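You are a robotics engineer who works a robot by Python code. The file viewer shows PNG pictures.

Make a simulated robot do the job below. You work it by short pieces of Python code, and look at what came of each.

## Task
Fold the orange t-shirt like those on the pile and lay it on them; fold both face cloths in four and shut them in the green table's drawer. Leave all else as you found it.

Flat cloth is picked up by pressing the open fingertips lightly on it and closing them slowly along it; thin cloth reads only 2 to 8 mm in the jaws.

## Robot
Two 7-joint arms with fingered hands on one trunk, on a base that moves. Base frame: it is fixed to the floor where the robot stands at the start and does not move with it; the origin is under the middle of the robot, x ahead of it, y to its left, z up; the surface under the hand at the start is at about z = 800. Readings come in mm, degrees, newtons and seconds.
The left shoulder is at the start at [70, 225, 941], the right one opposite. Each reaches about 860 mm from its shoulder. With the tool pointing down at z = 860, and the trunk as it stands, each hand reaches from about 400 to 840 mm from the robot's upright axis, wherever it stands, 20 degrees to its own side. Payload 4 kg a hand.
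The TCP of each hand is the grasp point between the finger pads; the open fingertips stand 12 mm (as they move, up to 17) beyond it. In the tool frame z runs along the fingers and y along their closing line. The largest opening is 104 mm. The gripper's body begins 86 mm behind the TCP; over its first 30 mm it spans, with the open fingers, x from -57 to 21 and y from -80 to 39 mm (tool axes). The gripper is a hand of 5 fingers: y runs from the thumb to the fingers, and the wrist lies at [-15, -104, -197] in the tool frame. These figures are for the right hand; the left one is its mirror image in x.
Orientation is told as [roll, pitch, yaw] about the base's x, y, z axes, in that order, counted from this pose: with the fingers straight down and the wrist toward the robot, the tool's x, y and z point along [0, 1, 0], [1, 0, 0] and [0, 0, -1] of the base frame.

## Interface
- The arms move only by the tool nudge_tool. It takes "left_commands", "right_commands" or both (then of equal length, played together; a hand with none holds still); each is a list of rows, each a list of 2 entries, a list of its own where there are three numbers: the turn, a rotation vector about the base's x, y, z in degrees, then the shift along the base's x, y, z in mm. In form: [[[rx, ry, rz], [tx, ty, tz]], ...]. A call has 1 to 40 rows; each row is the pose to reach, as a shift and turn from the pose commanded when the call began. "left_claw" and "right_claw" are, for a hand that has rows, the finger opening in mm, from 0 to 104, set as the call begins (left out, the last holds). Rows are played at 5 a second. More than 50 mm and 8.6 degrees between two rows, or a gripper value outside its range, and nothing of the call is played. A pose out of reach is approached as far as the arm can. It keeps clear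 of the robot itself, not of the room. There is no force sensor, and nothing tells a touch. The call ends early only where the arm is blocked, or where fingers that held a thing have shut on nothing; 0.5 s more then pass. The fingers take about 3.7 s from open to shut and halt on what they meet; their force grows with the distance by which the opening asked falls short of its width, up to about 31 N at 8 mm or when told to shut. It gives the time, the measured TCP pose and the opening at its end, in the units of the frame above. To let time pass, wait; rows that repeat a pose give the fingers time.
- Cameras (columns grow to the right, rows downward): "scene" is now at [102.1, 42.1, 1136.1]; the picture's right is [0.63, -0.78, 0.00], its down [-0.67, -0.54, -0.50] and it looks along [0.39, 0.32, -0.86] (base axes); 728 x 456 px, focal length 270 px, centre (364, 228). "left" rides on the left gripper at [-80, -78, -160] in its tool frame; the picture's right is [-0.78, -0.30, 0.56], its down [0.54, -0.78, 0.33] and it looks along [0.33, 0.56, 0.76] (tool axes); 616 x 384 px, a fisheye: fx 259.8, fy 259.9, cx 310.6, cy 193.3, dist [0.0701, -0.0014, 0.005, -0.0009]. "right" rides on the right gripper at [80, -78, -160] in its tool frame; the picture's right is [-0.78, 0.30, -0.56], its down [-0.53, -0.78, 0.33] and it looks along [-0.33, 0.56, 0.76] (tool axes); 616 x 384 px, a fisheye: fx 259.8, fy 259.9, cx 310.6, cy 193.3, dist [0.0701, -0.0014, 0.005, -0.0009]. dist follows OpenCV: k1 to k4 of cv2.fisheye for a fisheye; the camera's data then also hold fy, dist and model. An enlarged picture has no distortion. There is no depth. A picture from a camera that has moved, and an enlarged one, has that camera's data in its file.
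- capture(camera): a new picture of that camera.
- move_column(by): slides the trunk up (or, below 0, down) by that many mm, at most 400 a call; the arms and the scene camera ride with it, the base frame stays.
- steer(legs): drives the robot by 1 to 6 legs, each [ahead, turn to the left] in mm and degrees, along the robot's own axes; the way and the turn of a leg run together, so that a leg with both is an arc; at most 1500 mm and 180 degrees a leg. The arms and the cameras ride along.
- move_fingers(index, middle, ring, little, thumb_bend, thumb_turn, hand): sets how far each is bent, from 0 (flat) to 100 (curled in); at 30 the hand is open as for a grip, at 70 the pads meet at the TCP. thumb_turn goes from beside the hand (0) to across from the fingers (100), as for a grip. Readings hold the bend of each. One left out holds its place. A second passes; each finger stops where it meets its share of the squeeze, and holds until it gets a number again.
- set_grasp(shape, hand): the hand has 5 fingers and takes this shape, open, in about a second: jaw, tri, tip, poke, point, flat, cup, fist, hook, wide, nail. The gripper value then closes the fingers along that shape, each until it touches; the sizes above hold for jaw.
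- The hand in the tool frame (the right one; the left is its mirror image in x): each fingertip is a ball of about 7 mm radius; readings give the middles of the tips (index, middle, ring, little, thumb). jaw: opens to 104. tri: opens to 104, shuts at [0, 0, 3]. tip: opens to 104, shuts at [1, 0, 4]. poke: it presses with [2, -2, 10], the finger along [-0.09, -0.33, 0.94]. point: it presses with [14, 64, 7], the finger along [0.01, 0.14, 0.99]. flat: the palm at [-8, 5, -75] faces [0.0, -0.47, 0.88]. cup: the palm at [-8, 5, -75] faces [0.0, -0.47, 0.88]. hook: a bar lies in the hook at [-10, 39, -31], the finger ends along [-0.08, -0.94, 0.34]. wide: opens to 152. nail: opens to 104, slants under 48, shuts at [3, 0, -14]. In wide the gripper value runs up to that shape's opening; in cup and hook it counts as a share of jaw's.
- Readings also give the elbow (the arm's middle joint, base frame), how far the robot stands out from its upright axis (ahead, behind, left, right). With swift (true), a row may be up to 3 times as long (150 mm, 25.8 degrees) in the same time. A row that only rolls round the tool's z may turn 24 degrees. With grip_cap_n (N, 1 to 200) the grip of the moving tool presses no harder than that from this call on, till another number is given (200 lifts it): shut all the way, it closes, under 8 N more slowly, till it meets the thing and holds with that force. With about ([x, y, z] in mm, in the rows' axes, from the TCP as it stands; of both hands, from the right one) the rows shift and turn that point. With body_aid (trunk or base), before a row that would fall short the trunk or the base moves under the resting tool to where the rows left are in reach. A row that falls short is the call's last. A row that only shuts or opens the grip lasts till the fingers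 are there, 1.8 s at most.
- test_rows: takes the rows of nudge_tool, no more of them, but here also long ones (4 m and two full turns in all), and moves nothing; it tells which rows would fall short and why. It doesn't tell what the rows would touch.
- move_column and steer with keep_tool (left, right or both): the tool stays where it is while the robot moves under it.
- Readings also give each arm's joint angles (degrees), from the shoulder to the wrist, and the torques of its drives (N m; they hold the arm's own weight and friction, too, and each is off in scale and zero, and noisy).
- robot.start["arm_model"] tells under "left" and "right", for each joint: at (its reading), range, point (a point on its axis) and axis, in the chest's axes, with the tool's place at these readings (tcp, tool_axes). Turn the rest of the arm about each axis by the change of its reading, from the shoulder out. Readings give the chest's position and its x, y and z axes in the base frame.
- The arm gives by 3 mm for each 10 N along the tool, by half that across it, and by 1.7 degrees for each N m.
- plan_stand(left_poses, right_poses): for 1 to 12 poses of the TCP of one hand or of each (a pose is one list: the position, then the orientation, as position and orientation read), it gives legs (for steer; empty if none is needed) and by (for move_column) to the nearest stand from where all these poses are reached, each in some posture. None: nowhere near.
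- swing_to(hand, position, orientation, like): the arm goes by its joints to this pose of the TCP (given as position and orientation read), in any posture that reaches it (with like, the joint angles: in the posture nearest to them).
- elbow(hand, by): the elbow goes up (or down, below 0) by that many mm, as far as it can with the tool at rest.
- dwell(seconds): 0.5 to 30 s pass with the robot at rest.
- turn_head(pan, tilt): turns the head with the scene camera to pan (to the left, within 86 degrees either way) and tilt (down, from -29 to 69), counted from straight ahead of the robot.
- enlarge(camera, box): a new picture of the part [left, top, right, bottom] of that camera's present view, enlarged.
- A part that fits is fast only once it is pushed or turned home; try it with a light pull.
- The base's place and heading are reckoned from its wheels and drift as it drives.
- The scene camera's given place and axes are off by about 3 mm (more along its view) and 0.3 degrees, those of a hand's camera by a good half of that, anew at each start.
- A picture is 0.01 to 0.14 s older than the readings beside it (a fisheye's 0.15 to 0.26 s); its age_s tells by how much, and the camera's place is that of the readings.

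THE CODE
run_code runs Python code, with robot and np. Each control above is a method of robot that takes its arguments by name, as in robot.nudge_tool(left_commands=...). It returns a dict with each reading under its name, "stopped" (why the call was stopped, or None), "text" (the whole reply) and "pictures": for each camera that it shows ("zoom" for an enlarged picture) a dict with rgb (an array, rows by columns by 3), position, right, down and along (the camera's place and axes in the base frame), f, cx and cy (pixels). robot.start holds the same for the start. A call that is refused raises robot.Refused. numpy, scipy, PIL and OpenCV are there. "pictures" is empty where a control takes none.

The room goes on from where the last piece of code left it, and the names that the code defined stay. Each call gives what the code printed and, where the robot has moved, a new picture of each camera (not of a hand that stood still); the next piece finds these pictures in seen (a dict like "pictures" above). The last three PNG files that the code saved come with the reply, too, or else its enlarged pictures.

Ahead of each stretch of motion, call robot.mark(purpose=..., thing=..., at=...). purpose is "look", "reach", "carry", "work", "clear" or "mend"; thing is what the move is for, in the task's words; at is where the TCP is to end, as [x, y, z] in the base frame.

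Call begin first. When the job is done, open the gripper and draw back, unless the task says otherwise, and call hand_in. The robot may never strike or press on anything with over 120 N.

Request:
begin()

```text
The code runs in /workdir/runs/start0.
time: 0.0
left_position: [394.2, 466.6, 842.3]
left_orientation: [0.0, 0.0, 0.0]
left_grip_width: 103.7
left_shape: jaw
left_bend: [30.0, 30.0, 30.0, 30.0, 30.0, 97.0]
left_fingertips: [[-6.0, 58.5, 2.9], [11.2, 59.5, 4.2], [28.2, 60.0, -0.2], [43.2, 56.5, -19.0], [0.0, -59.5, 1.7]]
left_joint angles: [-22.4, 71.7, 56.1, 120.7, 79.7, -90.8, 15.1]
left_joint torques: [5.34, 13.08, 7.27, 0.29, -0.31, 0.84, 0.26]
left_elbow: [47.0, 543.0, 856.0]
right_position: [568.3, 57.2, 926.9]
right_orientation: [0.0, 0.0, 0.1]
right_grip_width: 103.7
right_shape: jaw
right_bend: [30.0, 30.0, 30.0, 30.0, 30.0, 97.0]
right_fingertips: [[6.1, 58.3, 3.3], [-10.6, 59.8, 3.0], [-28.1, 59.0, 0.0], [-43.1, 56.6, -18.8], [-0.4, -58.6, 2.5]]
right_joint angles: [109.6, 7.6, -82.9, 81.9, -107.8, 92.1, -107.1]
right_joint torques: [16.18, 1.54, 5.61, -1.39, -0.75, -0.21, -0.18]
right_elbow: [380.0, -249.0, 1054.0]
trunk travel left (down, up): [-436.0, 504.0]
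robot x, y, heading: [2.0, -3.1, -0.3]
stands out: [640.0, 270.0, 610.0, 310.0]
chest position: [0.1, -0.1, 941.3]
chest axes: [[1.0, 0.0, -0.0001], [0.0, 1.0, -0.0002], [0.0001, 0.0002, 1.0]]
head pan, tilt: [39.1, 59.8]
at 0 s; pictures: scene, right, left
```

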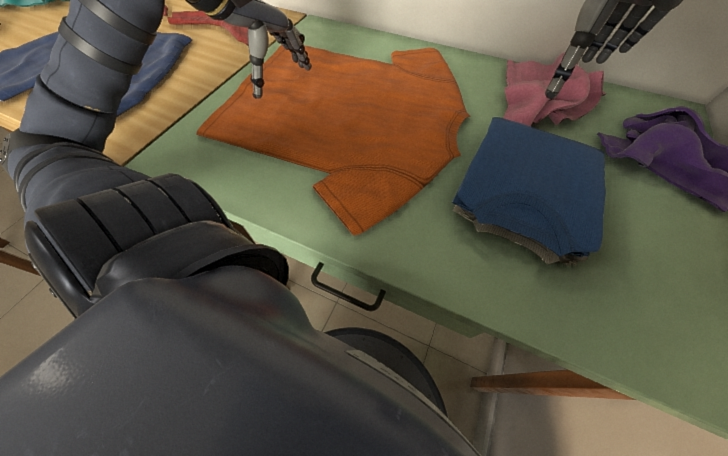

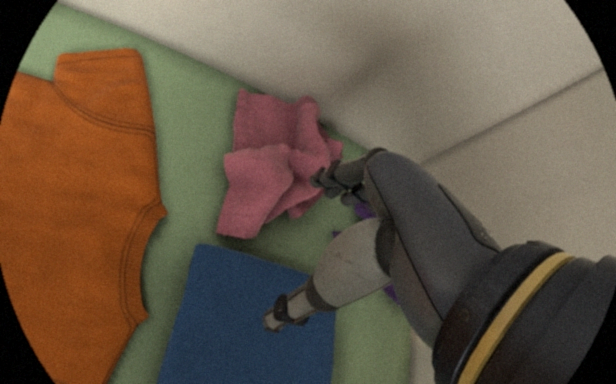

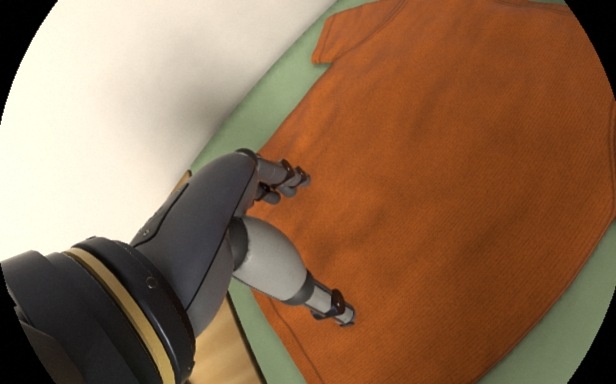

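```python
import numpy as np, cv2, json
from PIL import Image
print(robot.start.keys())
for k,v in robot.start['pictures'].items():
    print(k,{a:(b if a!='rgb' else b.shape) for a,b in v.items()})
print(json.dumps(robot.start['arm_model'],default=lambda x: x.tolist()))
print([m for m in dir(robot) if not m.startswith('_')])
a=robot.enlarge(camera='scene',box=[420,80,640,290])
b=robot.enlarge(camera='scene',box=[480,30,728,230])
c=robot.enlarge(camera='scene',box=[180,20,480,250])
print({k:(v if k!='rgb' else v.shape) for k,v in a['pictures']['zoom'].items()})
```

```text
dict_keys(['stopped', 'text', 'time', 'left_position', 'left_orientation', 'left_grip_width', 'left_shape', 'left_bend', 'left_fingertips', 'left_joint angles', 'left_joint torques', 'left_elbow', 'right_position', 'right_orientation', 'right_grip_width', 'right_shape', 'right_bend', 'right_fingertips', 'right_joint angles', 'right_joint torques', 'right_elbow', 'trunk travel left (down, up)', 'robot x, y, heading', 'stands out', 'chest position', 'chest axes', 'head pan, tilt', 'pictures', 'arm_model'])
scene {'position': array([ 102.1,   42.1, 1136.1]), 'right': array([ 6.303e-01, -7.764e-01,  1.000e-04]), 'down': array([-0.671 , -0.5448, -0.503 ]), 'along': array([ 0.3905,  0.317 , -0.8643]), 'f': 270.2, 'cx': 364.0, 'cy': 228.0, 'age_s': 0.027, 'rgb': (456, 728, 3)}
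right {'position': array([ 490.7,  138.1, 1086.7]), 'right': array([ 0.2952, -0.7758,  0.5577]), 'down': array([-0.7765, -0.5348, -0.3332]), 'along': array([ 0.5568, -0.3347, -0.7603]), 'f': 259.8, 'cx': 310.6, 'cy': 193.3, 'fy': 259.9, 'dist': array([ 0.0701, -0.0014,  0.005 , -0.0009]), 'model': 'fisheye', 'age_s': 0.216, 'rgb': (384, 616, 3)}
left {'position': array([ 317. ,  387.1, 1002.5]), 'right': array([-0.2965, -0.7758, -0.5569]), 'down': array([-0.7752,  0.5361, -0.334 ]), 'along': array([ 0.5577,  0.3328, -0.7605]), 'f': 259.8, 'cx': 310.6, 'cy': 193.3, 'fy': 259.9, 'dist': array([ 0.0701, -0.0014,  0.005 , -0.0009]), 'model': 'fisheye', 'age_s': 0.236, 'rgb': (384, 616, 3)}
{"left": {"at": [-22.37, 71.68, 56.08, 120.72, 79.74, -90.76, 15.05], "range": [[-66.0, 170.0], [-23.0, 147.0], [-147.0, 147.0], [2.0, 144.0], [-164.0, 164.0], [-115.0, 115.0], [-172.0, 172.0]], "point": [[69.9, 154.8, 0.1], [69.9, 224.8, 0.1], [58.0, 318.8, -28.6], [46.7, 543.3, -85.4], [128.6, 536.4, -26.4], [289.3, 481.4, 98.5], [322.5, 481.5, 54.6]], "axis": [[0.0, -1.0, -0.0002], [0.9248, 0.0001, -0.3804], [0.1195, -0.9494, 0.2904], [0.566, -0.1752, -0.8056], [-0.7623, 0.2608, -0.5923], [-0.208, -0.9654, -0.1573], [-0.6027, -0.0002, 0.798]], "slides": [false, false, false, false, false, false, false], "tcp": [394.0, 466.5, -98.6], "tool_axes": [[0.0008, 1.0, 0.0008], [1.0, -0.0008, 0.0011], [0.0011, 0.0008, -1.0]]}, "right": {"at": [109.6, 7.56, -82.87, 81.95, -107.78, 92.06, -107.05], "range": [[-66.0, 170.0], [-23.0, 147.0], [-147.0, 147.0], [2.0, 144.0], [-164.0, 164.0], [-115.0, 115.0], [-172.0, 172.0]], "point": [[69.9, -155.2, 0.0], [69.9, -225.2, 0.0], [162.3, -238.2, 33.0], [379.7, -248.9, 113.0], [418.9, -159.5, 139.5], [463.4, 41.9, 182.9], [496.6, 42.0, 139.0]], "axis": [[0.0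, -1.0, -0.0002], [0.3355, 0.0002, -0.942], [0.9339, -0.1316, 0.3326], [-0.3483, -0.1232, 0.9293], [0.2113, 0.9555, 0.2058], [-0.7633, 0.2928, -0.5759], [0.6025, 0.001, -0.7981]], "slides": [false, false, false, false, false, false, false], "tcp": [568.0, 57.1, -14.2], "tool_axes": [[-0.001, 1.0, 0.0005], [1.0, 0.001, 0.0009], [0.0009, 0.0005, -1.0]]}}
['Refused', 'start']
{'position': array([ 102.1,   42.1, 1136.1]), 'right': array([ 6.303e-01, -7.764e-01,  1.000e-04]), 'down': array([-0.671 , -0.5448, -0.503 ]), 'along': array([ 0.3905,  0.317 , -0.8643]), 'f': 586.7, 'cx': 3.5, 'cy': 321.4, 'age_s': 0.027, 'rgb': (456, 728, 3)}
at 0 s; pictures: 002_zoom.png, 003_zoom.png, 004_zoom.png
```

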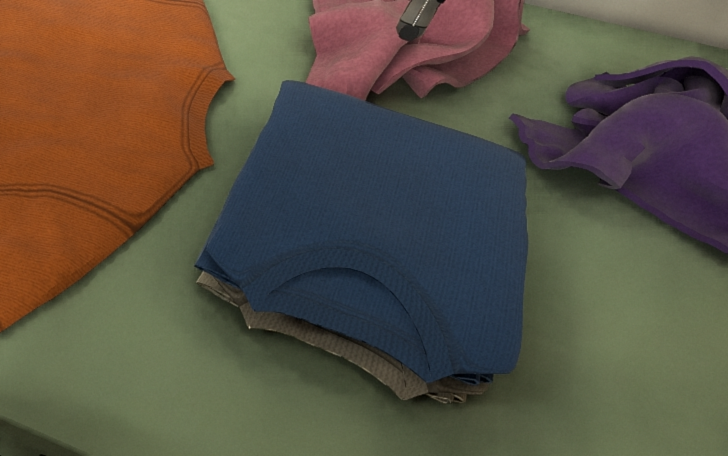

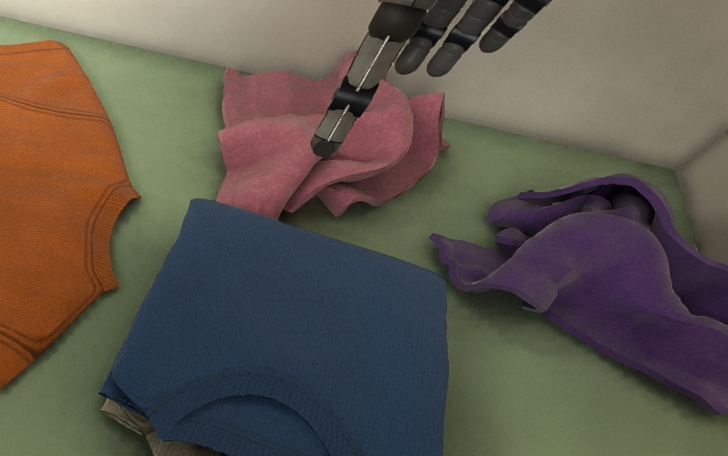

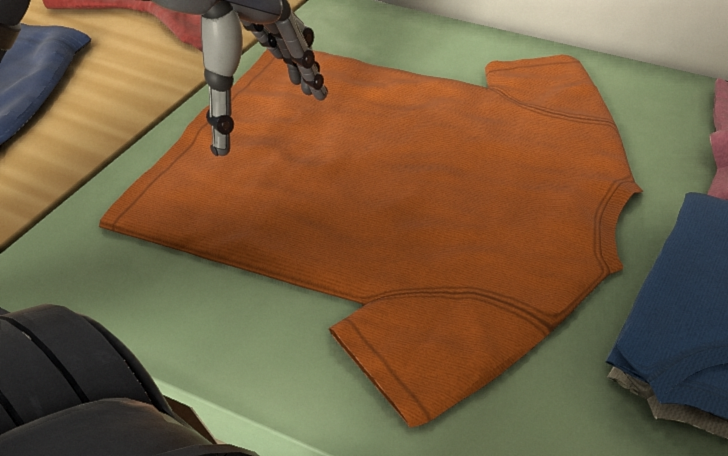

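```python
def ray(p,u,v):
    u=np.asarray(u,float);v=np.asarray(v,float)
    x=(u-p['cx'])/p['f']; y=(v-p['cy'])/p.get('fy',p['f'])
    if p.get('model')=='fisheye':
        td=np.sqrt(x*x+y*y); th=td.copy(); k=p['dist']
        for _ in range(10):
            t2=th*th
            th=th-(th*(1+k[0]*t2+k[1]*t2**2+k[2]*t2**3+k[3]*t2**4)-td)/(1+3*k[0]*t2+5*k[1]*t2**2+7*k[2]*t2**3+9*k[3]*t2**4)
        s=np.sin(th)/np.maximum(td,1e-9); x=x*s;y=y*s;z=np.cos(th)
    else: z=np.ones_like(x)
    d=x[...,None]*p['right']+y[...,None]*p['down']+z[...,None]*p['along']
    return d/np.linalg.norm(d,axis=-1,keepdims=True)
def bp(p,u,v,z):
    d=ray(p,u,v); t=(z-p['position'][2])/d[...,2]
    return p['position']+d*np.asarray(t)[...,None]
def proj(p,P):
    Q=np.asarray(P,float)-p['position']
    x=Q@p['right'];y=Q@p['down'];z=Q@p['along']
    if p.get('model')=='fisheye':
        r=np.sqrt(x*x+y*y); th=np.arctan2(r,z);k=p['dist'];t2=th*th
        td=th*(1+k[0]*t2+k[1]*t2**2+k[2]*t2**3+k[3]*t2**4)
        s=td/np.maximum(r,1e-9); u=p['cx']+p['f']*x*s; v=p['cy']+p['fy']*y*s
        bad=th>1.35
    else:
        bad=z<=1; z=np.where(bad,1,z); u=p['cx']+p['f']*x/z; v=p['cy']+p['f']*y/z
    return np.stack([np.where(bad,-1e4,u),np.where(bad,-1e4,v)],-1)
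def tri(obs):
    A=np.zeros((3,3));b=np.zeros(3);L=[]
    for p,u,v in obs:
        d=ray(p,u,v);M=np.eye(3)-np.outer(d,d);A+=M;b+=M@p['position'];L.append((M,p['position']))
    X=np.linalg.solve(A,b)
    return X.round(1),[round(float(np.linalg.norm(M@(X-c))),1) for M,c in L]
def ortho(ps,x0,x1,y0,y1,z,s=1.0,name=None,grid=50,pts=None,gain=1.0):
    # picture up = +x, left = +y
    if isinstance(ps,dict): ps=[ps]
    H=int((x1-x0)*s);W=int((y1-y0)*s)
    X,Y=np.meshgrid(x1-(np.arange(H)+.5)/s,y1-(np.arange(W)+.5)/s,indexing='ij')
    P=np.stack([X,Y,np.full_like(X,z)],-1)
    out=np.zeros((H,W,3),np.uint8)
    for p in ps:
        uv=proj(p,P).astype(np.float32)-0.5
        im=cv2.remap(p['rgb'],uv[...,0],uv[...,1],cv2.INTER_CUBIC)
        h,w=p['rgb'].shape[:2]
        m=(uv[...,0]>=1)&(uv[...,0]<w-2)&(uv[...,1]>=1)&(uv[...,1]<h-2)
        out[m]=im[m]
    raw=out.copy()
    out=np.clip(out.astype(float)*gain,0,255).astype(np.uint8)
    if grid:
        ov=out.copy()
        for x in range(int(np.ceil(x0/grid))*grid,int(x1)+1,grid):
            r=int((x1-x)*s);cv2.line(ov,(0,r),(W,r),(255,255,255),1)
        for y in range(int(np.ceil(y0/grid))*grid,int(y1)+1,grid):
            c=int((y1-y)*s);cv2.line(ov,(c,0),(c,H),(255,255,255),1)
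        out=cv2.addWeighted(ov,.25,out,.75,0)
        for x in range(int(np.ceil(x0/grid))*grid,int(x1)+1,grid):
            r=int((x1-x)*s);cv2.putText(out,str(x),(2,r-2),0,.4,(255,255,0),1)
        for y in range(int(np.ceil(y0/grid))*grid,int(y1)+1,grid):
            c=int((y1-y)*s);cv2.putText(out,str(y),(c+2,12),0,.4,(255,255,0),1)
    if pts is not None:
        for q in pts: cv2.circle(out,(int((y1-q[1])*s),int((x1-q[0])*s)),4,(0,255,255),1)
    if name: Image.fromarray(out).save(name)
    return raw
S0=robot.start['pictures']
robot.mark(purpose='look',thing='face cloths',at=[568,57,927])
r1=robot.turn_head(pan=-25,tilt=50); H1=r1['pictures'].get('scene') or robot.capture(camera='scene')['pictures']['scene']
r2=robot.turn_head(pan=70,tilt=35); H2=r2['pictures'].get('scene') or robot.capture(camera='scene')['pictures']['scene']
print(r2['text'])
Image.fromarray(H1['rgb']).save('h1.png');Image.fromarray(H2['rgb']).save('h2.png')
ortho([H1,S0['scene']],100,900,-700,900,790,s=0.8,name='o.png',grid=100)
```

```text
time: 3.9
left_position: [394.2, 466.6, 842.3]
left_orientation: [0.0, 0.0, 0.0]
left_grip_width: 103.7
left_shape: jaw
left_bend: [30.0, 30.0, 30.0, 30.0, 30.0, 97.0]
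left_fingertips: [[-6.0, 58.5, 2.9], [11.2, 59.5, 4.2], [28.2, 60.0, -0.2], [43.2, 56.5, -19.0], [0.0, -59.5, 1.7]]
left_joint angles: [-22.4, 71.7, 56.1, 120.7, 79.7, -90.8, 15.1]
left_joint torques: [5.27, 12.94, 7.04, 0.12, -0.29, 0.81, 0.24]
left_elbow: [47.0, 543.0, 856.0]
right_position: [568.3, 57.2, 926.9]
right_orientation: [0.0, 0.0, 0.1]
right_grip_width: 103.7
right_shape: jaw
right_bend: [30.0, 30.0, 30.0, 30.0, 30.0, 97.0]
right_fingertips: [[6.1, 58.3, 3.3], [-10.6, 59.8, 3.0], [-28.1, 59.0, 0.0], [-43.1, 56.6, -18.8], [-0.4, -58.6, 2.5]]
right_joint angles: [109.6, 7.6, -82.9, 81.9, -107.8, 92.1, -107.1]
right_joint torques: [16.16, 1.55, 5.61, -1.42, -0.74, -0.19, -0.16]
right_elbow: [380.0, -249.0, 1054.0]
trunk travel left (down, up): [-436.0, 504.0]
robot x, y, heading: [2.0, -3.1, -0.3]
stands out: [640.0, 270.0, 610.0, 310.0]
chest position: [0.1, -0.1, 941.3]
chest axes: [[1.0, 0.0, -0.0001], [0.0, 1.0, -0.0002], [0.0001, 0.0002, 1.0]]
head pan, tilt: [70.0, 35.0]
at 4 s; pictures: scene, h1.png, h2.png, o.png
```

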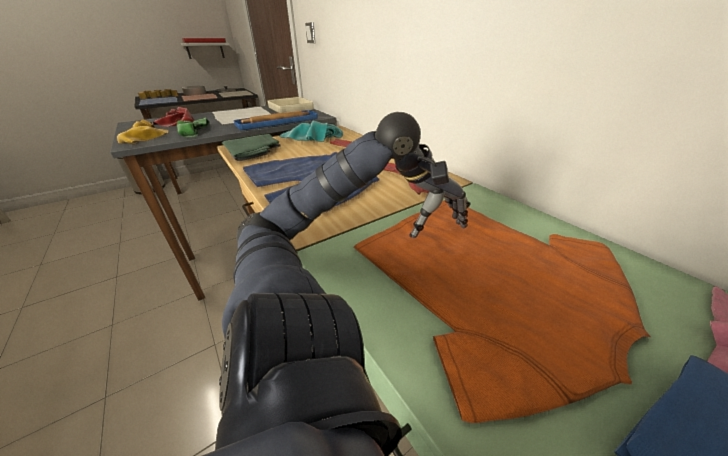

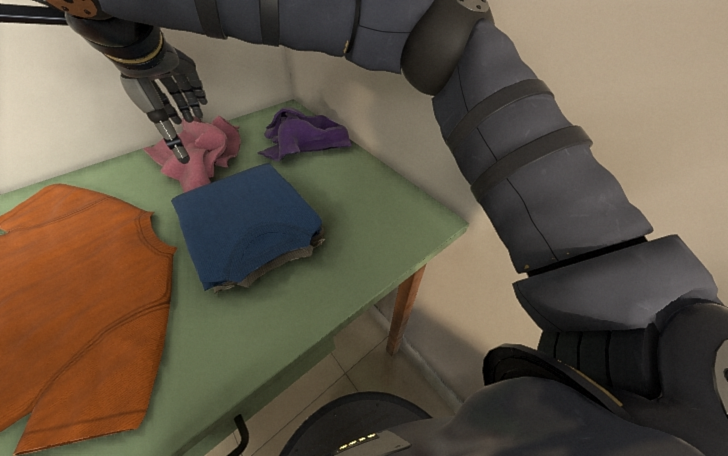

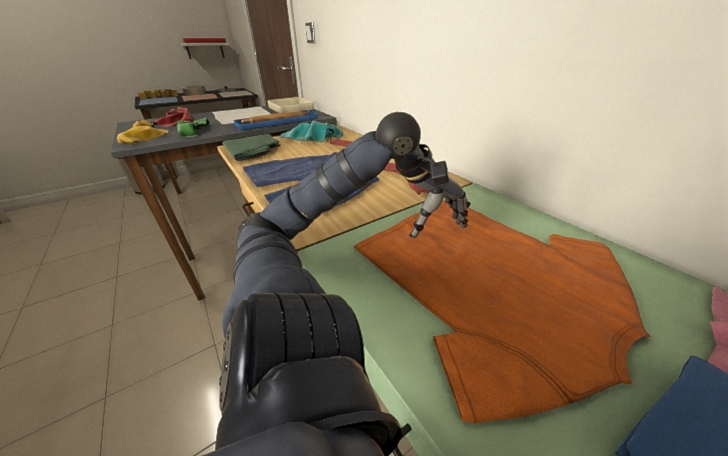

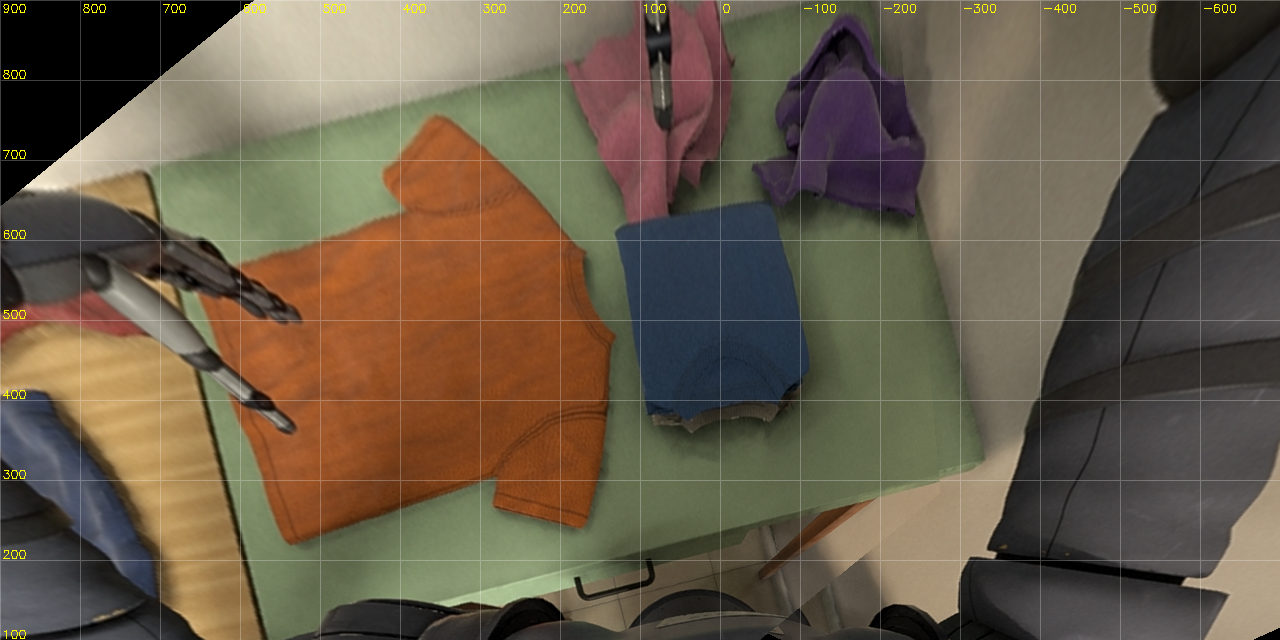

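```python
a=robot.enlarge(camera='scene',box=[210,100,370,200])
b=robot.enlarge(camera='scene',box=[105,70,265,170])
c=robot.enlarge(camera='right',box=[200,70,420,260])
```

```text
at 4 s; pictures: 010_zoom.png, 011_zoom.png, 012_zoom.png
```

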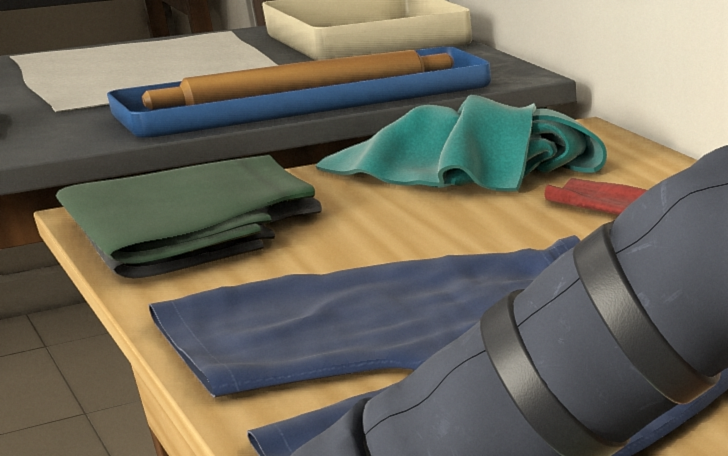

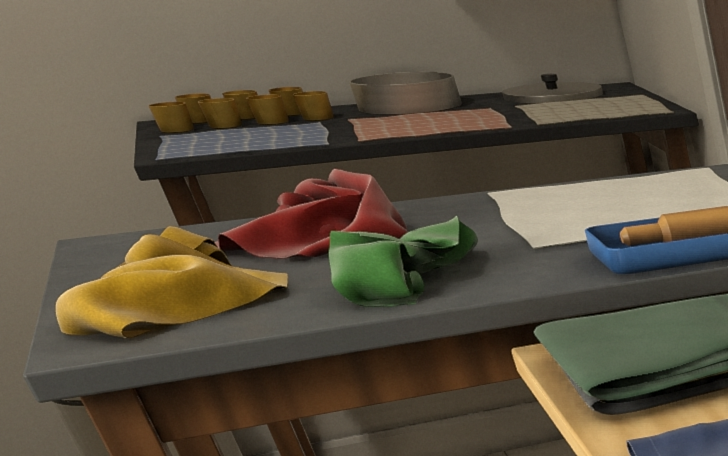

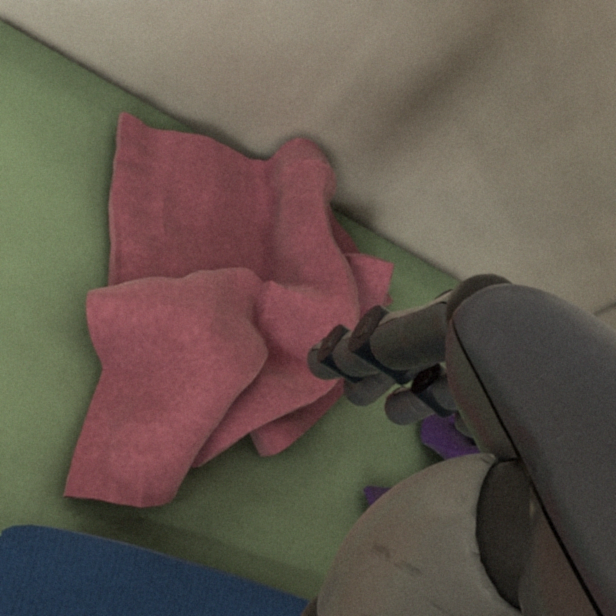

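```python
def Z(cam,box):
    return robot.enlarge(camera=cam,box=box)['pictures']['zoom']
zr=Z('right',[20,30,260,350])
zs=Z('scene',[520,210,728,420])
zl=Z('left',[280,0,440,100])
```

```text
at 4 s; pictures: 013_zoom.png, 014_zoom.png, 015_zoom.png
```

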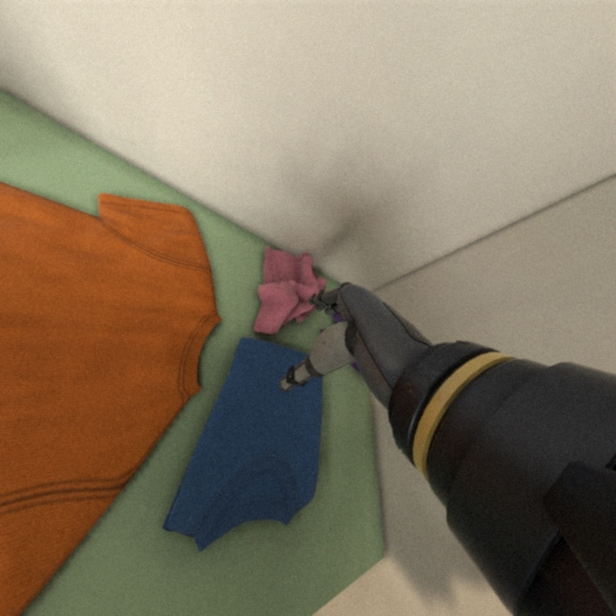

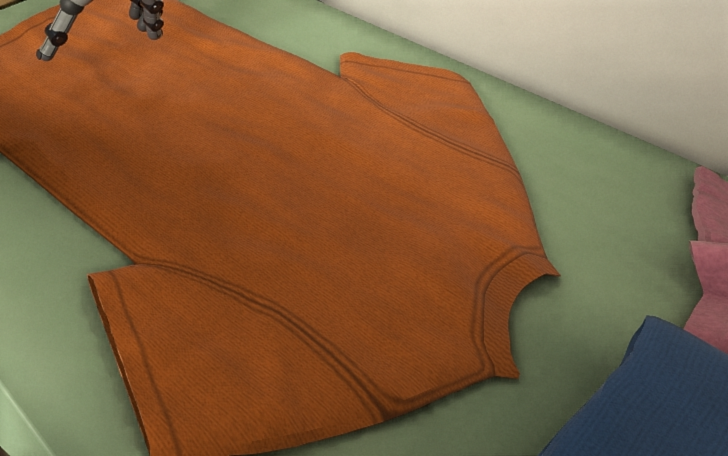

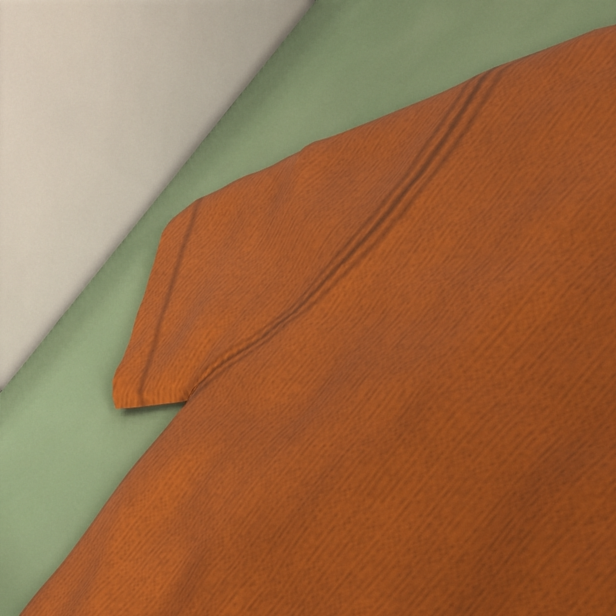

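```python
print('neck far',tri([(zr,221,319),(zs,560,274)]))
print('neck near',tri([(zr,201,389),(zs,518,378)]))
print('armpit far',tri([(zr,98,217),(zs,339,76),(zl,188,402)]))
print('sleeve far c',tri([(zr,100,195),(zs,342,55),(zl,116,406)]))
print('pile far-left',tri([(zr,241,339),(zs,648,317)]))
print('table corner',tri([(zr,385,556),(H1,468,225)]))
print('pile neck L',tri([(zr,200,551),(H1,222,288)]))
for z in (800,):
    ortho([S0['right']],200,900,-350,750,z,s=1,name='o1.png',grid=100)
    ortho([H1,S0['scene']],100,900,-350,750,z,s=1,name='o2.png',grid=100)
    ortho([S0['left']],100,900,-350,750,z,s=1,name='o3.png',grid=100)
```

```text
neck far (array([571.8, 161.3, 800.3]), [0.2, 0.2])
neck near (array([469.2, 125.3, 798.8]), [0.0, 0.0])
armpit far (array([619.3, 377.5, 800.5]), [1.2, 2.1, 1.1])
sleeve far c (array([651. , 401.9, 801.8]), [1.1, 2.0, 1.3])
pile far-left (array([549.6, 117.5, 829.7]), [0.7, 0.7])
table corner (array([ 318.2, -320.4,  801.3]), [1.9, 1.9])
pile neck L (array([347.1,  53.4, 838.8]), [9.9, 9.9])
at 4 s; pictures: o1.png, o2.png, o3.png
```

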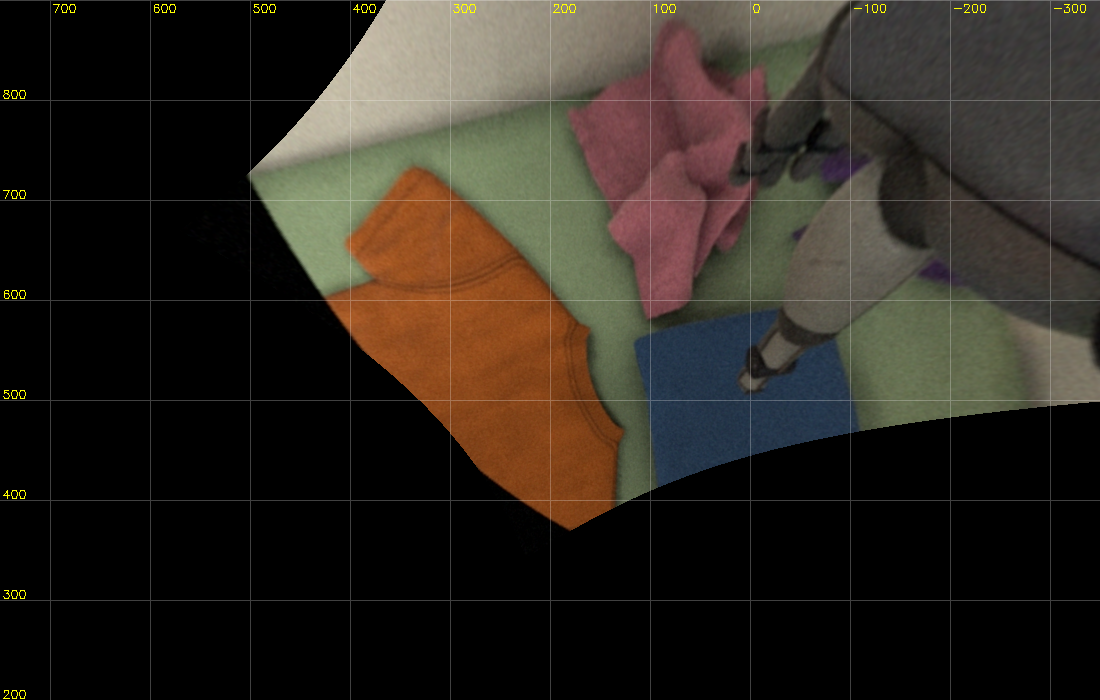

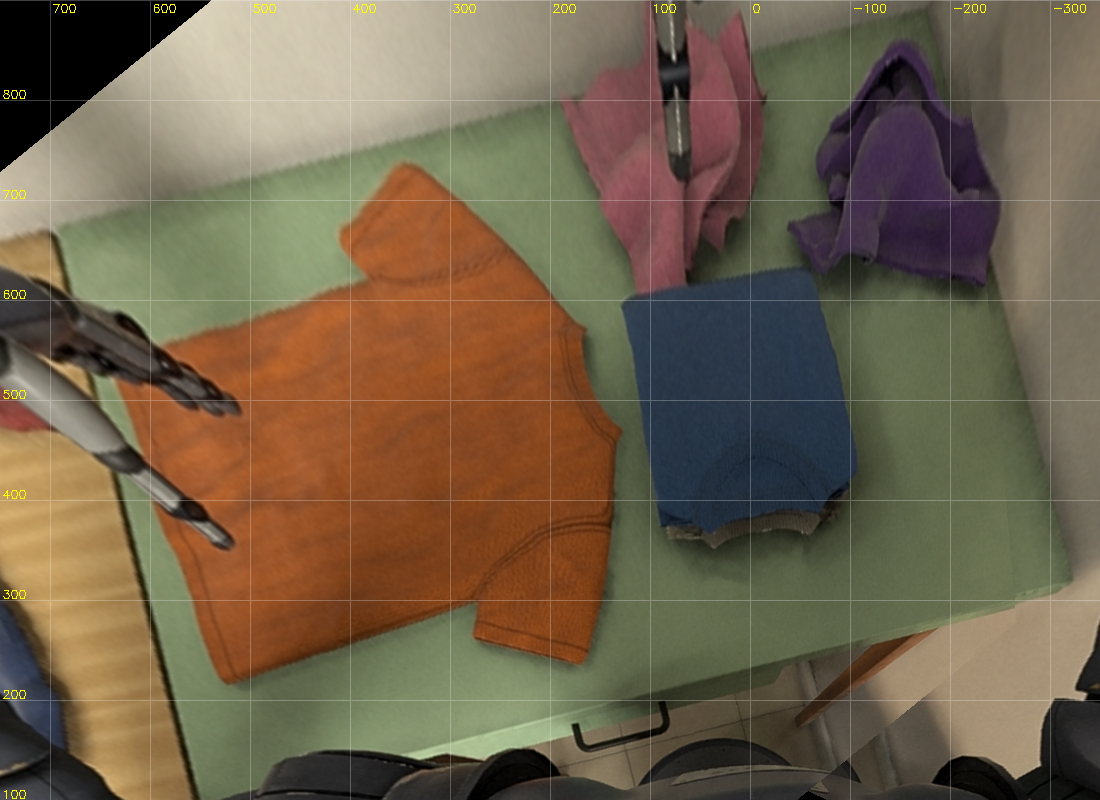

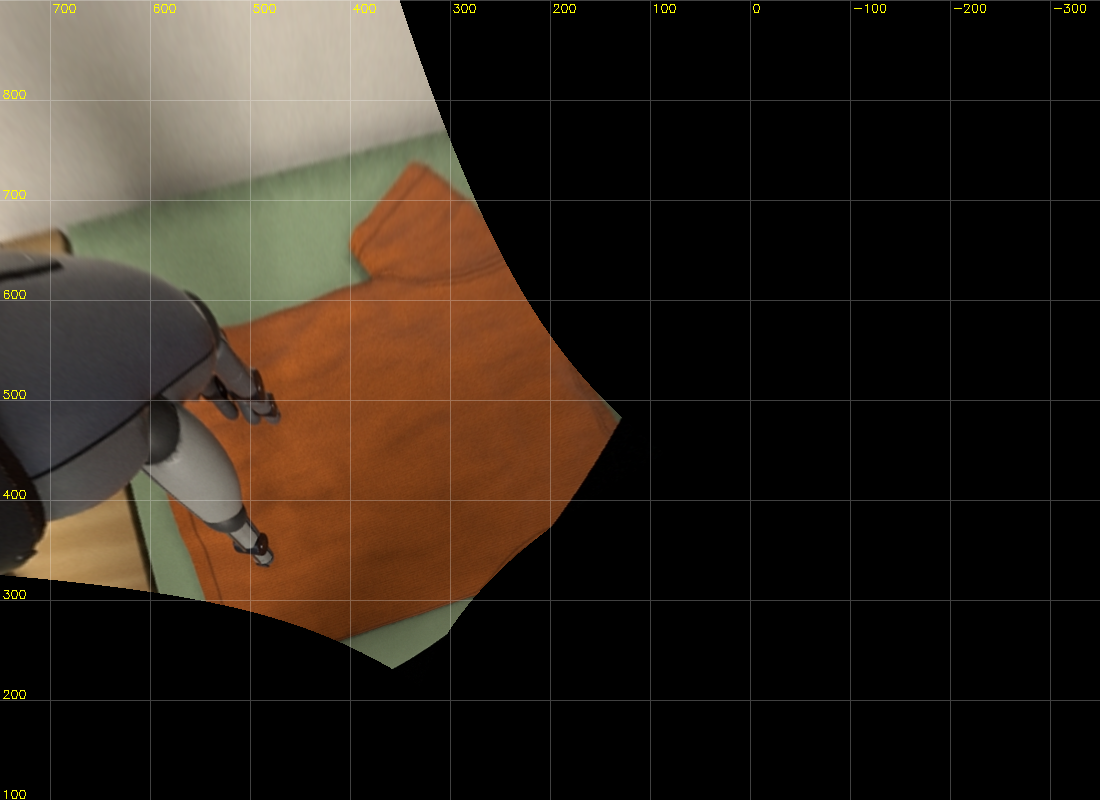

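```python
from scipy.spatial.transform import Rotation as Rot
from scipy.optimize import least_squares
AM=robot.start['arm_model']
R0=np.array([[0,1,0],[1,0,0],[0,0,-1.]]).T
def Rof(o): return Rot.from_euler('xyz',o,degrees=True).as_matrix()@R0
def oof(R): return Rot.from_matrix(R@R0.T).as_euler('xyz',degrees=True)
def fk(h,q):
    m=AM[h];R=np.eye(3);t=np.zeros(3);pts=[]
    for i in range(7):
        p=np.array(m['point'][i]);a=np.array(m['axis'][i]);a=a/np.linalg.norm(a)
        pts.append(R@p+t)
        Ri=Rot.from_rotvec(a*np.radians(q[i]-m['at'][i])).as_matrix()
        t=R@(p-Ri@p)+t;R=R@Ri
    return R@np.array(m['tcp'])+t,R@np.array(m['tool_axes']).T,np.array(pts)
def ik(h,P,R,base,zc,q0=None,n=6):
    # base=(x,y,heading)
    Rb=Rot.from_euler('z',base[2],degrees=True).as_matrix()
    Pc=Rb.T@(np.array(P)-[base[0],base[1],zc]);Rc=Rb.T@R
    rg=np.array(AM[h]['range']);mid=rg.mean(1);hw=(rg[:,1]-rg[:,0])/2
    def f(q):
        p,r,pts=fk(h,q)
        return np.r_[p-Pc,Rot.from_matrix(r@Rc.T).as_rotvec()*300,((q-mid)/hw)**3*1.0]
    best=None;rs=np.random.RandomState(0)
    for k in range(n):
        s=np.array(q0) if (q0 is not None and k==0) else (np.array([20,30,0,90,0,0,0.]) if k<=1 else mid+hw*rs.uniform(-.7,.7,7))
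        r=least_squares(f,np.clip(s,rg[:,0]+1,rg[:,1]-1),bounds=(rg[:,0],rg[:,1]),max_nfev=60)
        if best is None or r.cost<best.cost: best=r
    q=best.x;p,r,pts=fk(h,q)
    return q.round(0),round(float(np.linalg.norm(best.fun[:6])),1),(Rb@pts[3]+[base[0],base[1],zc]).round(0)
# table edges
def rowfit(p,pix,z): return np.array([bp(p,u,v,z) for u,v in pix])
print('far edge',rowfit(zr,[(0,90),(150,179),(265,245)],797).round(0), rowfit(zs,[(320,0),(690,163)],797).round(0),rowfit(zl,[(316,0),(0,392)],797).round(0))
print('right edge',rowfit(zr,[(385,556),(376,440)],797).round(0),rowfit(H1,[(468,225),(400,172),(297,101)],797).round(0))
print('front edge',rowfit(zr,[(385,556),(315,612)],797).round(0),rowfit(H1,[(468,225),(300,340),(160,452)],797).round(0))
for h in ('left','right'):
    print(h,ik(h,[500,150 if h=='left' else -150,808],Rof([0,0,0]),(0,0,0),1220))
    print(h,ik(h,[340,150 if h=='left' else -150,808],Rof([0,0,0]),(0,0,0),1220))
    print(h,ik(h,[760,150 if h=='left' else -150,808],Rof([0,0,0]),(0,0,0),1220))
```

```text
far edge [[711. 565. 797.]
 [741. 407. 797.]
 [791. 186. 797.]] [[731. 502. 797.]
 [802. 191. 797.]] [[796. 228. 797.]
 [742. 446. 797.]]
right edge [[ 316. -331.  797.]
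 [ 484. -294.  797.]] [[ 319. -322.  797.]
 [ 493. -288.  797.]
 [ 890. -183.  797.]]
front edge [[ 316. -331.  797.]
 [ 274. -165.  797.]] [[ 319. -322.  797.]
 [ 255.   -6.  797.]
 [ 208.  152.  797.]]
left (array([ 25.,  36., -50., 111.,  12., -76.,  55.]), 0.0, array([200., 405., 975.]))
left (array([ -6.,  36., -41., 136.,  -7., -82.,  53.]), 0.0, array([ 54., 411., 947.]))
left (array([ 64.,   9., -67.,  32.,  42., -44.,  30.]), 0.0, array([ 369.,  256., 1082.]))
right (array([ 25.,  35., -50., 111.,  12., -76.,  55.]), 0.0, array([ 200., -404.,  974.]))
right (array([ -6.,  36., -41., 136.,  -7., -82.,  53.]), 0.0, array([  55., -411.,  947.]))
right (array([ 64.,   9., -66.,  32.,  42., -44.,  30.]), 0.0, array([ 369., -256., 1082.]))
at 4 s; pictures: none, as the robot has not moved
```

```python
ortho([H1],280,640,-160,200,830,s=2.4,name='o1.png',grid=50,gain=1.6)
ortho([zr],280,640,-160,200,830,s=2.4,name='o2.png',grid=50,gain=1.6)
im=Image.open('002_zoom.png').crop((170,200,560,430)).resize((1365,805),Image.LANCZOS)
Image.fromarray(np.clip(np.array(im.convert('RGB'))*1.9,0,255).astype(np.uint8)).save('o3.png')
```

```text
Traceback (most recent call last):
  File "code7", line 4, in <module>
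    im=Image.open('002_zoom.png').crop((170,200,560,430)).resize((1365,805),Image.LANCZOS)
       ~~~~~~~~~~^^^^^^^^^^^^^^^^
FileNotFoundError: [Errno 2] No such file or directory: '002_zoom.png'
at 4 s; pictures: o1.png, o2.png
```

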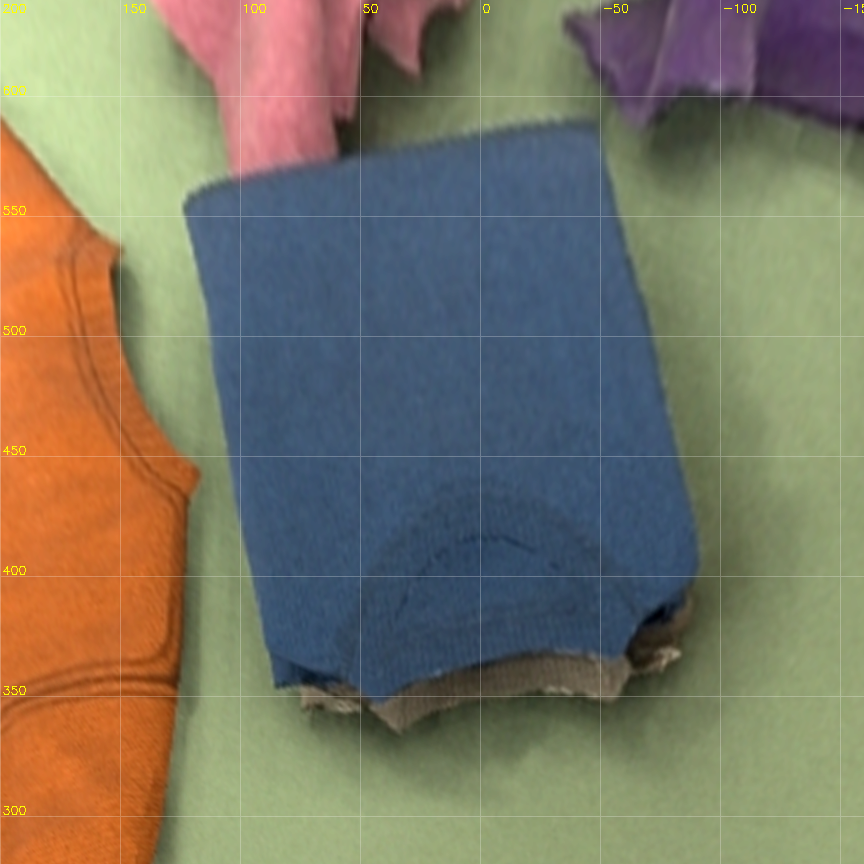

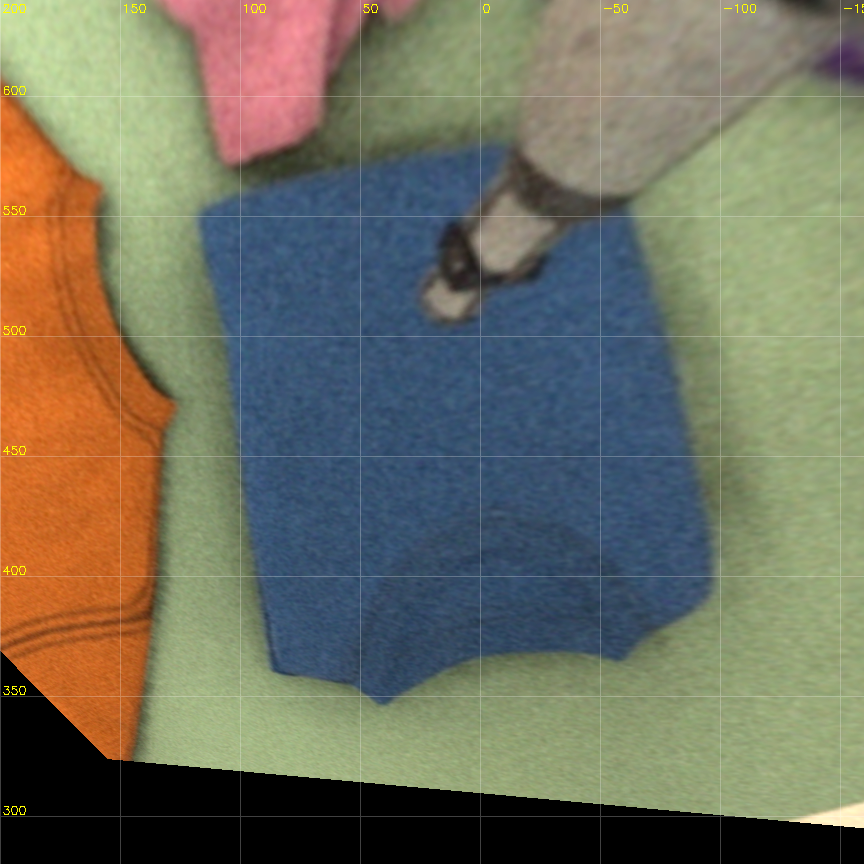

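```python
def simlegs(st,legs):
    x,y,h=st
    for d,t in legs:
        tr=np.radians(t);c=d*(np.sinc(tr/2/np.pi));x+=c*np.cos(np.radians(h)+tr/2);y+=c*np.sin(np.radians(h)+tr/2);h+=t
    return np.array([x,y,h])
tgt=np.array([-71,198,17.])
def mk(p): return [[p[0],0],[30,p[1]],[p[2],17.3-p[1]]]
s=least_squares(lambda p:(simlegs((2,-3.1,-.3),mk(p))-tgt)[:2],[-200,90,230])
legs=[[round(float(a),1),round(float(b),1)] for a,b in mk(s.x)];print(legs,simlegs((2,-3.1,-.3),legs))
robot.mark(purpose='reach',thing='orange t-shirt',at=[568,57,1170])
r=robot.move_column(by=245)
print(r['text'])
r=robot.turn_head(pan=0,tilt=55)
```

```text
[[-202.9, 0.0], [30.0, 99.2], [231.6, -81.9]] [-70.98632369 197.98047555  17.        ]
time: 7.4
left_position: [394.6, 467.1, 1086.5]
left_orientation: [0.0, 0.0, 0.0]
left_grip_width: 103.7
left_shape: jaw
left_bend: [30.0, 30.0, 30.0, 30.0, 30.0, 97.0]
left_fingertips: [[-6.0, 58.5, 2.9], [11.2, 59.5, 4.2], [28.2, 60.0, -0.2], [43.2, 56.5, -19.0], [0.0, -59.5, 1.7]]
left_joint angles: [-22.4, 71.8, 56.3, 120.6, 79.9, -90.8, 15.0]
left_joint torques: [5.8, 13.34, 7.55, 0.17, -0.19, 0.79, 0.23]
left_elbow: [47.0, 543.0, 1100.0]
right_position: [568.6, 57.0, 1170.8]
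right_orientation: [0.0, 0.0, 0.1]
right_grip_width: 103.7
right_shape: jaw
right_bend: [30.0, 30.0, 30.0, 30.0, 30.0, 97.0]
right_fingertips: [[6.1, 58.3, 3.3], [-10.6, 59.8, 3.0], [-28.1, 59.0, 0.0], [-43.1, 56.6, -18.8], [-0.4, -58.6, 2.5]]
right_joint angles: [109.7, 7.6, -83.0, 81.9, -107.6, 92.0, -107.1]
right_joint torques: [16.75, 1.17, 6.0, -1.63, -0.64, -0.09, -0.21]
right_elbow: [380.0, -249.0, 1299.0]
trunk travel left (down, up): [-681.0, 259.0]
robot x, y, heading: [2.0, -3.1, -0.3]
stands out: [640.0, 270.0, 610.0, 310.0]
chest position: [0.5, 0.1, 1184.7]
chest axes: [[1.0, 0.0, -0.0004], [0.0, 1.0, -0.0003], [0.0004, 0.0003, 1.0]]
head pan, tilt: [70.0, 35.0]
at 9 s; pictures: scene, right, left
```

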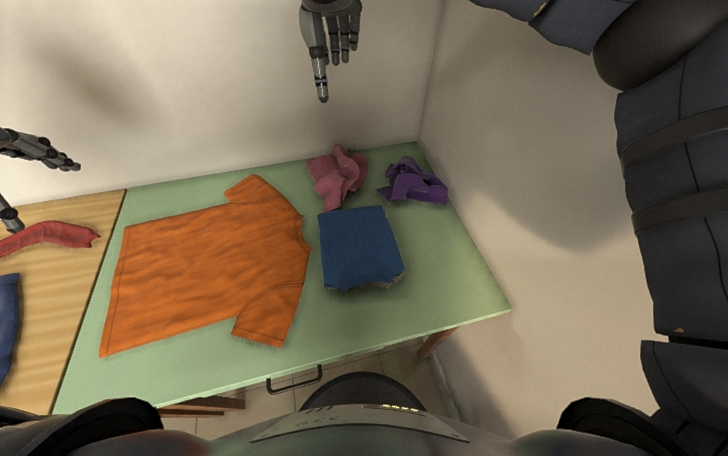

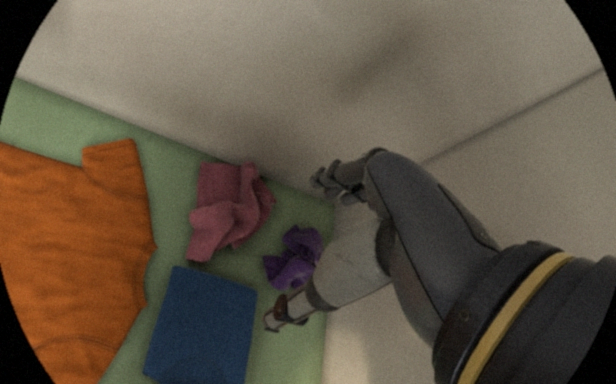

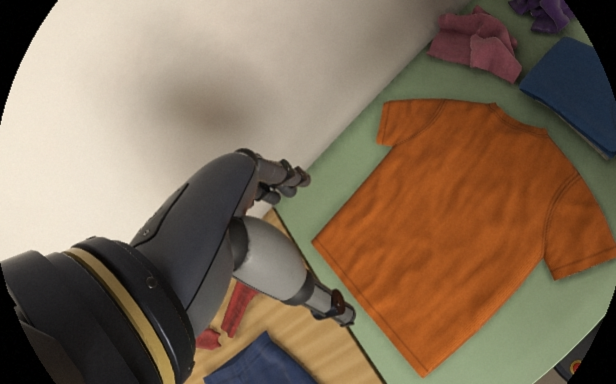

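```python
S1=dict(seen)
zp=Z('scene',[290,135,470,300])
zpr=Z('right',[140,150,350,380])
robot.mark(purpose='reach',thing='orange t-shirt',at=[455,420,1170])
r=robot.steer(legs=legs)
print(r['text'])
```

```text
time: 18.8
left_position: [161.7, 765.0, 1087.2]
left_orientation: [0.0, 0.0, 17.3]
left_grip_width: 103.7
left_shape: jaw
left_bend: [30.0, 30.0, 30.0, 30.0, 30.0, 97.0]
left_fingertips: [[-6.0, 58.5, 2.9], [11.2, 59.5, 4.2], [28.2, 60.0, -0.2], [43.2, 56.5, -19.0], [0.0, -59.5, 1.7]]
left_joint angles: [-22.2, 71.9, 56.1, 120.6, 79.9, -90.9, 15.1]
left_joint torques: [5.42, 13.06, 7.11, 0.17, -0.32, 0.88, 0.23]
left_elbow: [-193.0, 735.0, 1100.0]
right_position: [450.0, 426.4, 1171.7]
right_orientation: [0.0, 0.0, 17.4]
right_grip_width: 103.7
right_shape: jaw
right_bend: [30.0, 30.0, 30.0, 30.0, 30.0, 97.0]
right_fingertips: [[6.1, 58.3, 3.3], [-10.6, 59.8, 3.0], [-28.1, 59.0, 0.0], [-43.1, 56.6, -18.8], [-0.4, -58.6, 2.5]]
right_joint angles: [109.8, 7.5, -83.0, 81.7, -107.5, 92.0, -107.2]
right_joint torques: [16.54, 1.36, 5.63, -1.45, -0.72, -0.17, -0.15]
right_elbow: [361.0, 78.0, 1299.0]
trunk travel left (down, up): [-680.0, 260.0]
robot x, y, heading: [-74.5, 204.6, 17.5]
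stands out: [640.0, 270.0, 610.0, 310.0]
chest position: [-75.3, 201.8, 1184.8]
chest axes: [[0.9544, 0.2987, -0.0003], [-0.2987, 0.9544, 0.0], [0.0003, 0.0001, 1.0]]
head pan, tilt: [0.1, 55.0]
at 19 s; pictures: scene, right, left, 019_zoom.png, 020_zoom.png
```

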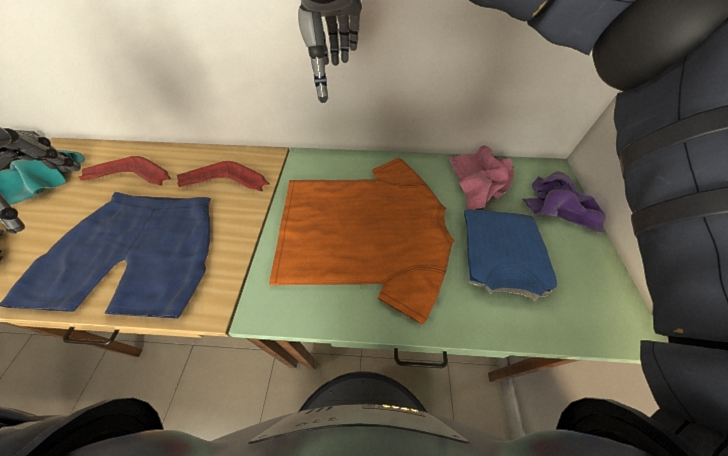

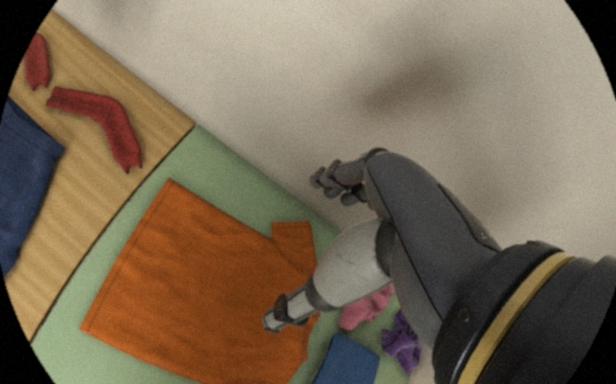

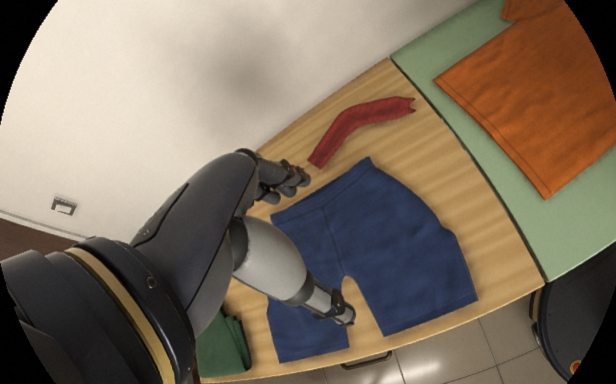

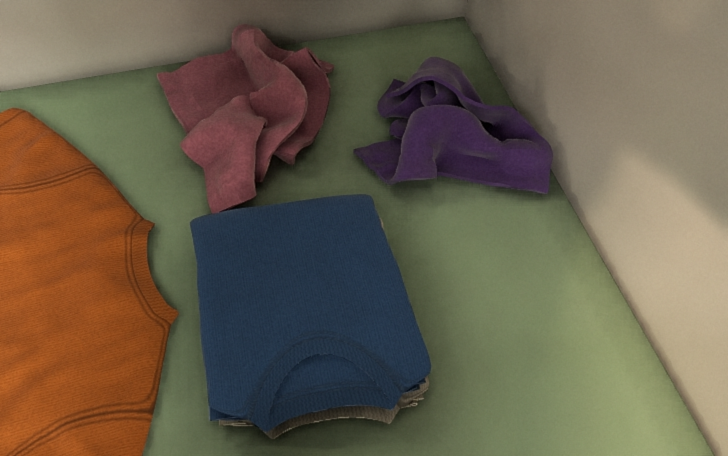

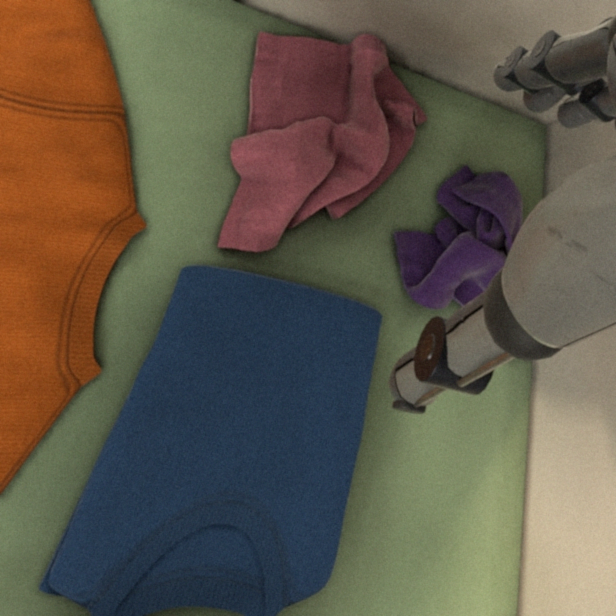

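```python
ST=r
FA=18.0
def Rz(a): return Rot.from_euler('z',a,degrees=True).as_matrix()
def W(p): return Rz(FA)@np.asarray(p,float)       # work -> base
def Wi(p): return (Rz(-FA)@np.asarray(p,float).T).T
def wp(p):
    q=dict(p)
    for k in ('position','right','down','along'): q[k]=Rz(-FA)@np.asarray(p[k],float)
    return q
S2=dict(seen)
zs=Z('scene',[255,140,475,335])
zr=Z('right',[70,150,340,384])
zl=Z('left',[380,0,616,300])
ortho(wp(zs),220,880,-120,560,799,s=1.4,name='o1.png')
ortho(wp(S2['right']),220,880,-120,560,799,s=1.4,name='o2.png')
ortho(wp(S2['left']),220,880,-120,560,799,s=1.4,name='o3.png')
```

```text
at 19 s; pictures: o1.png, o2.png, o3.png
```

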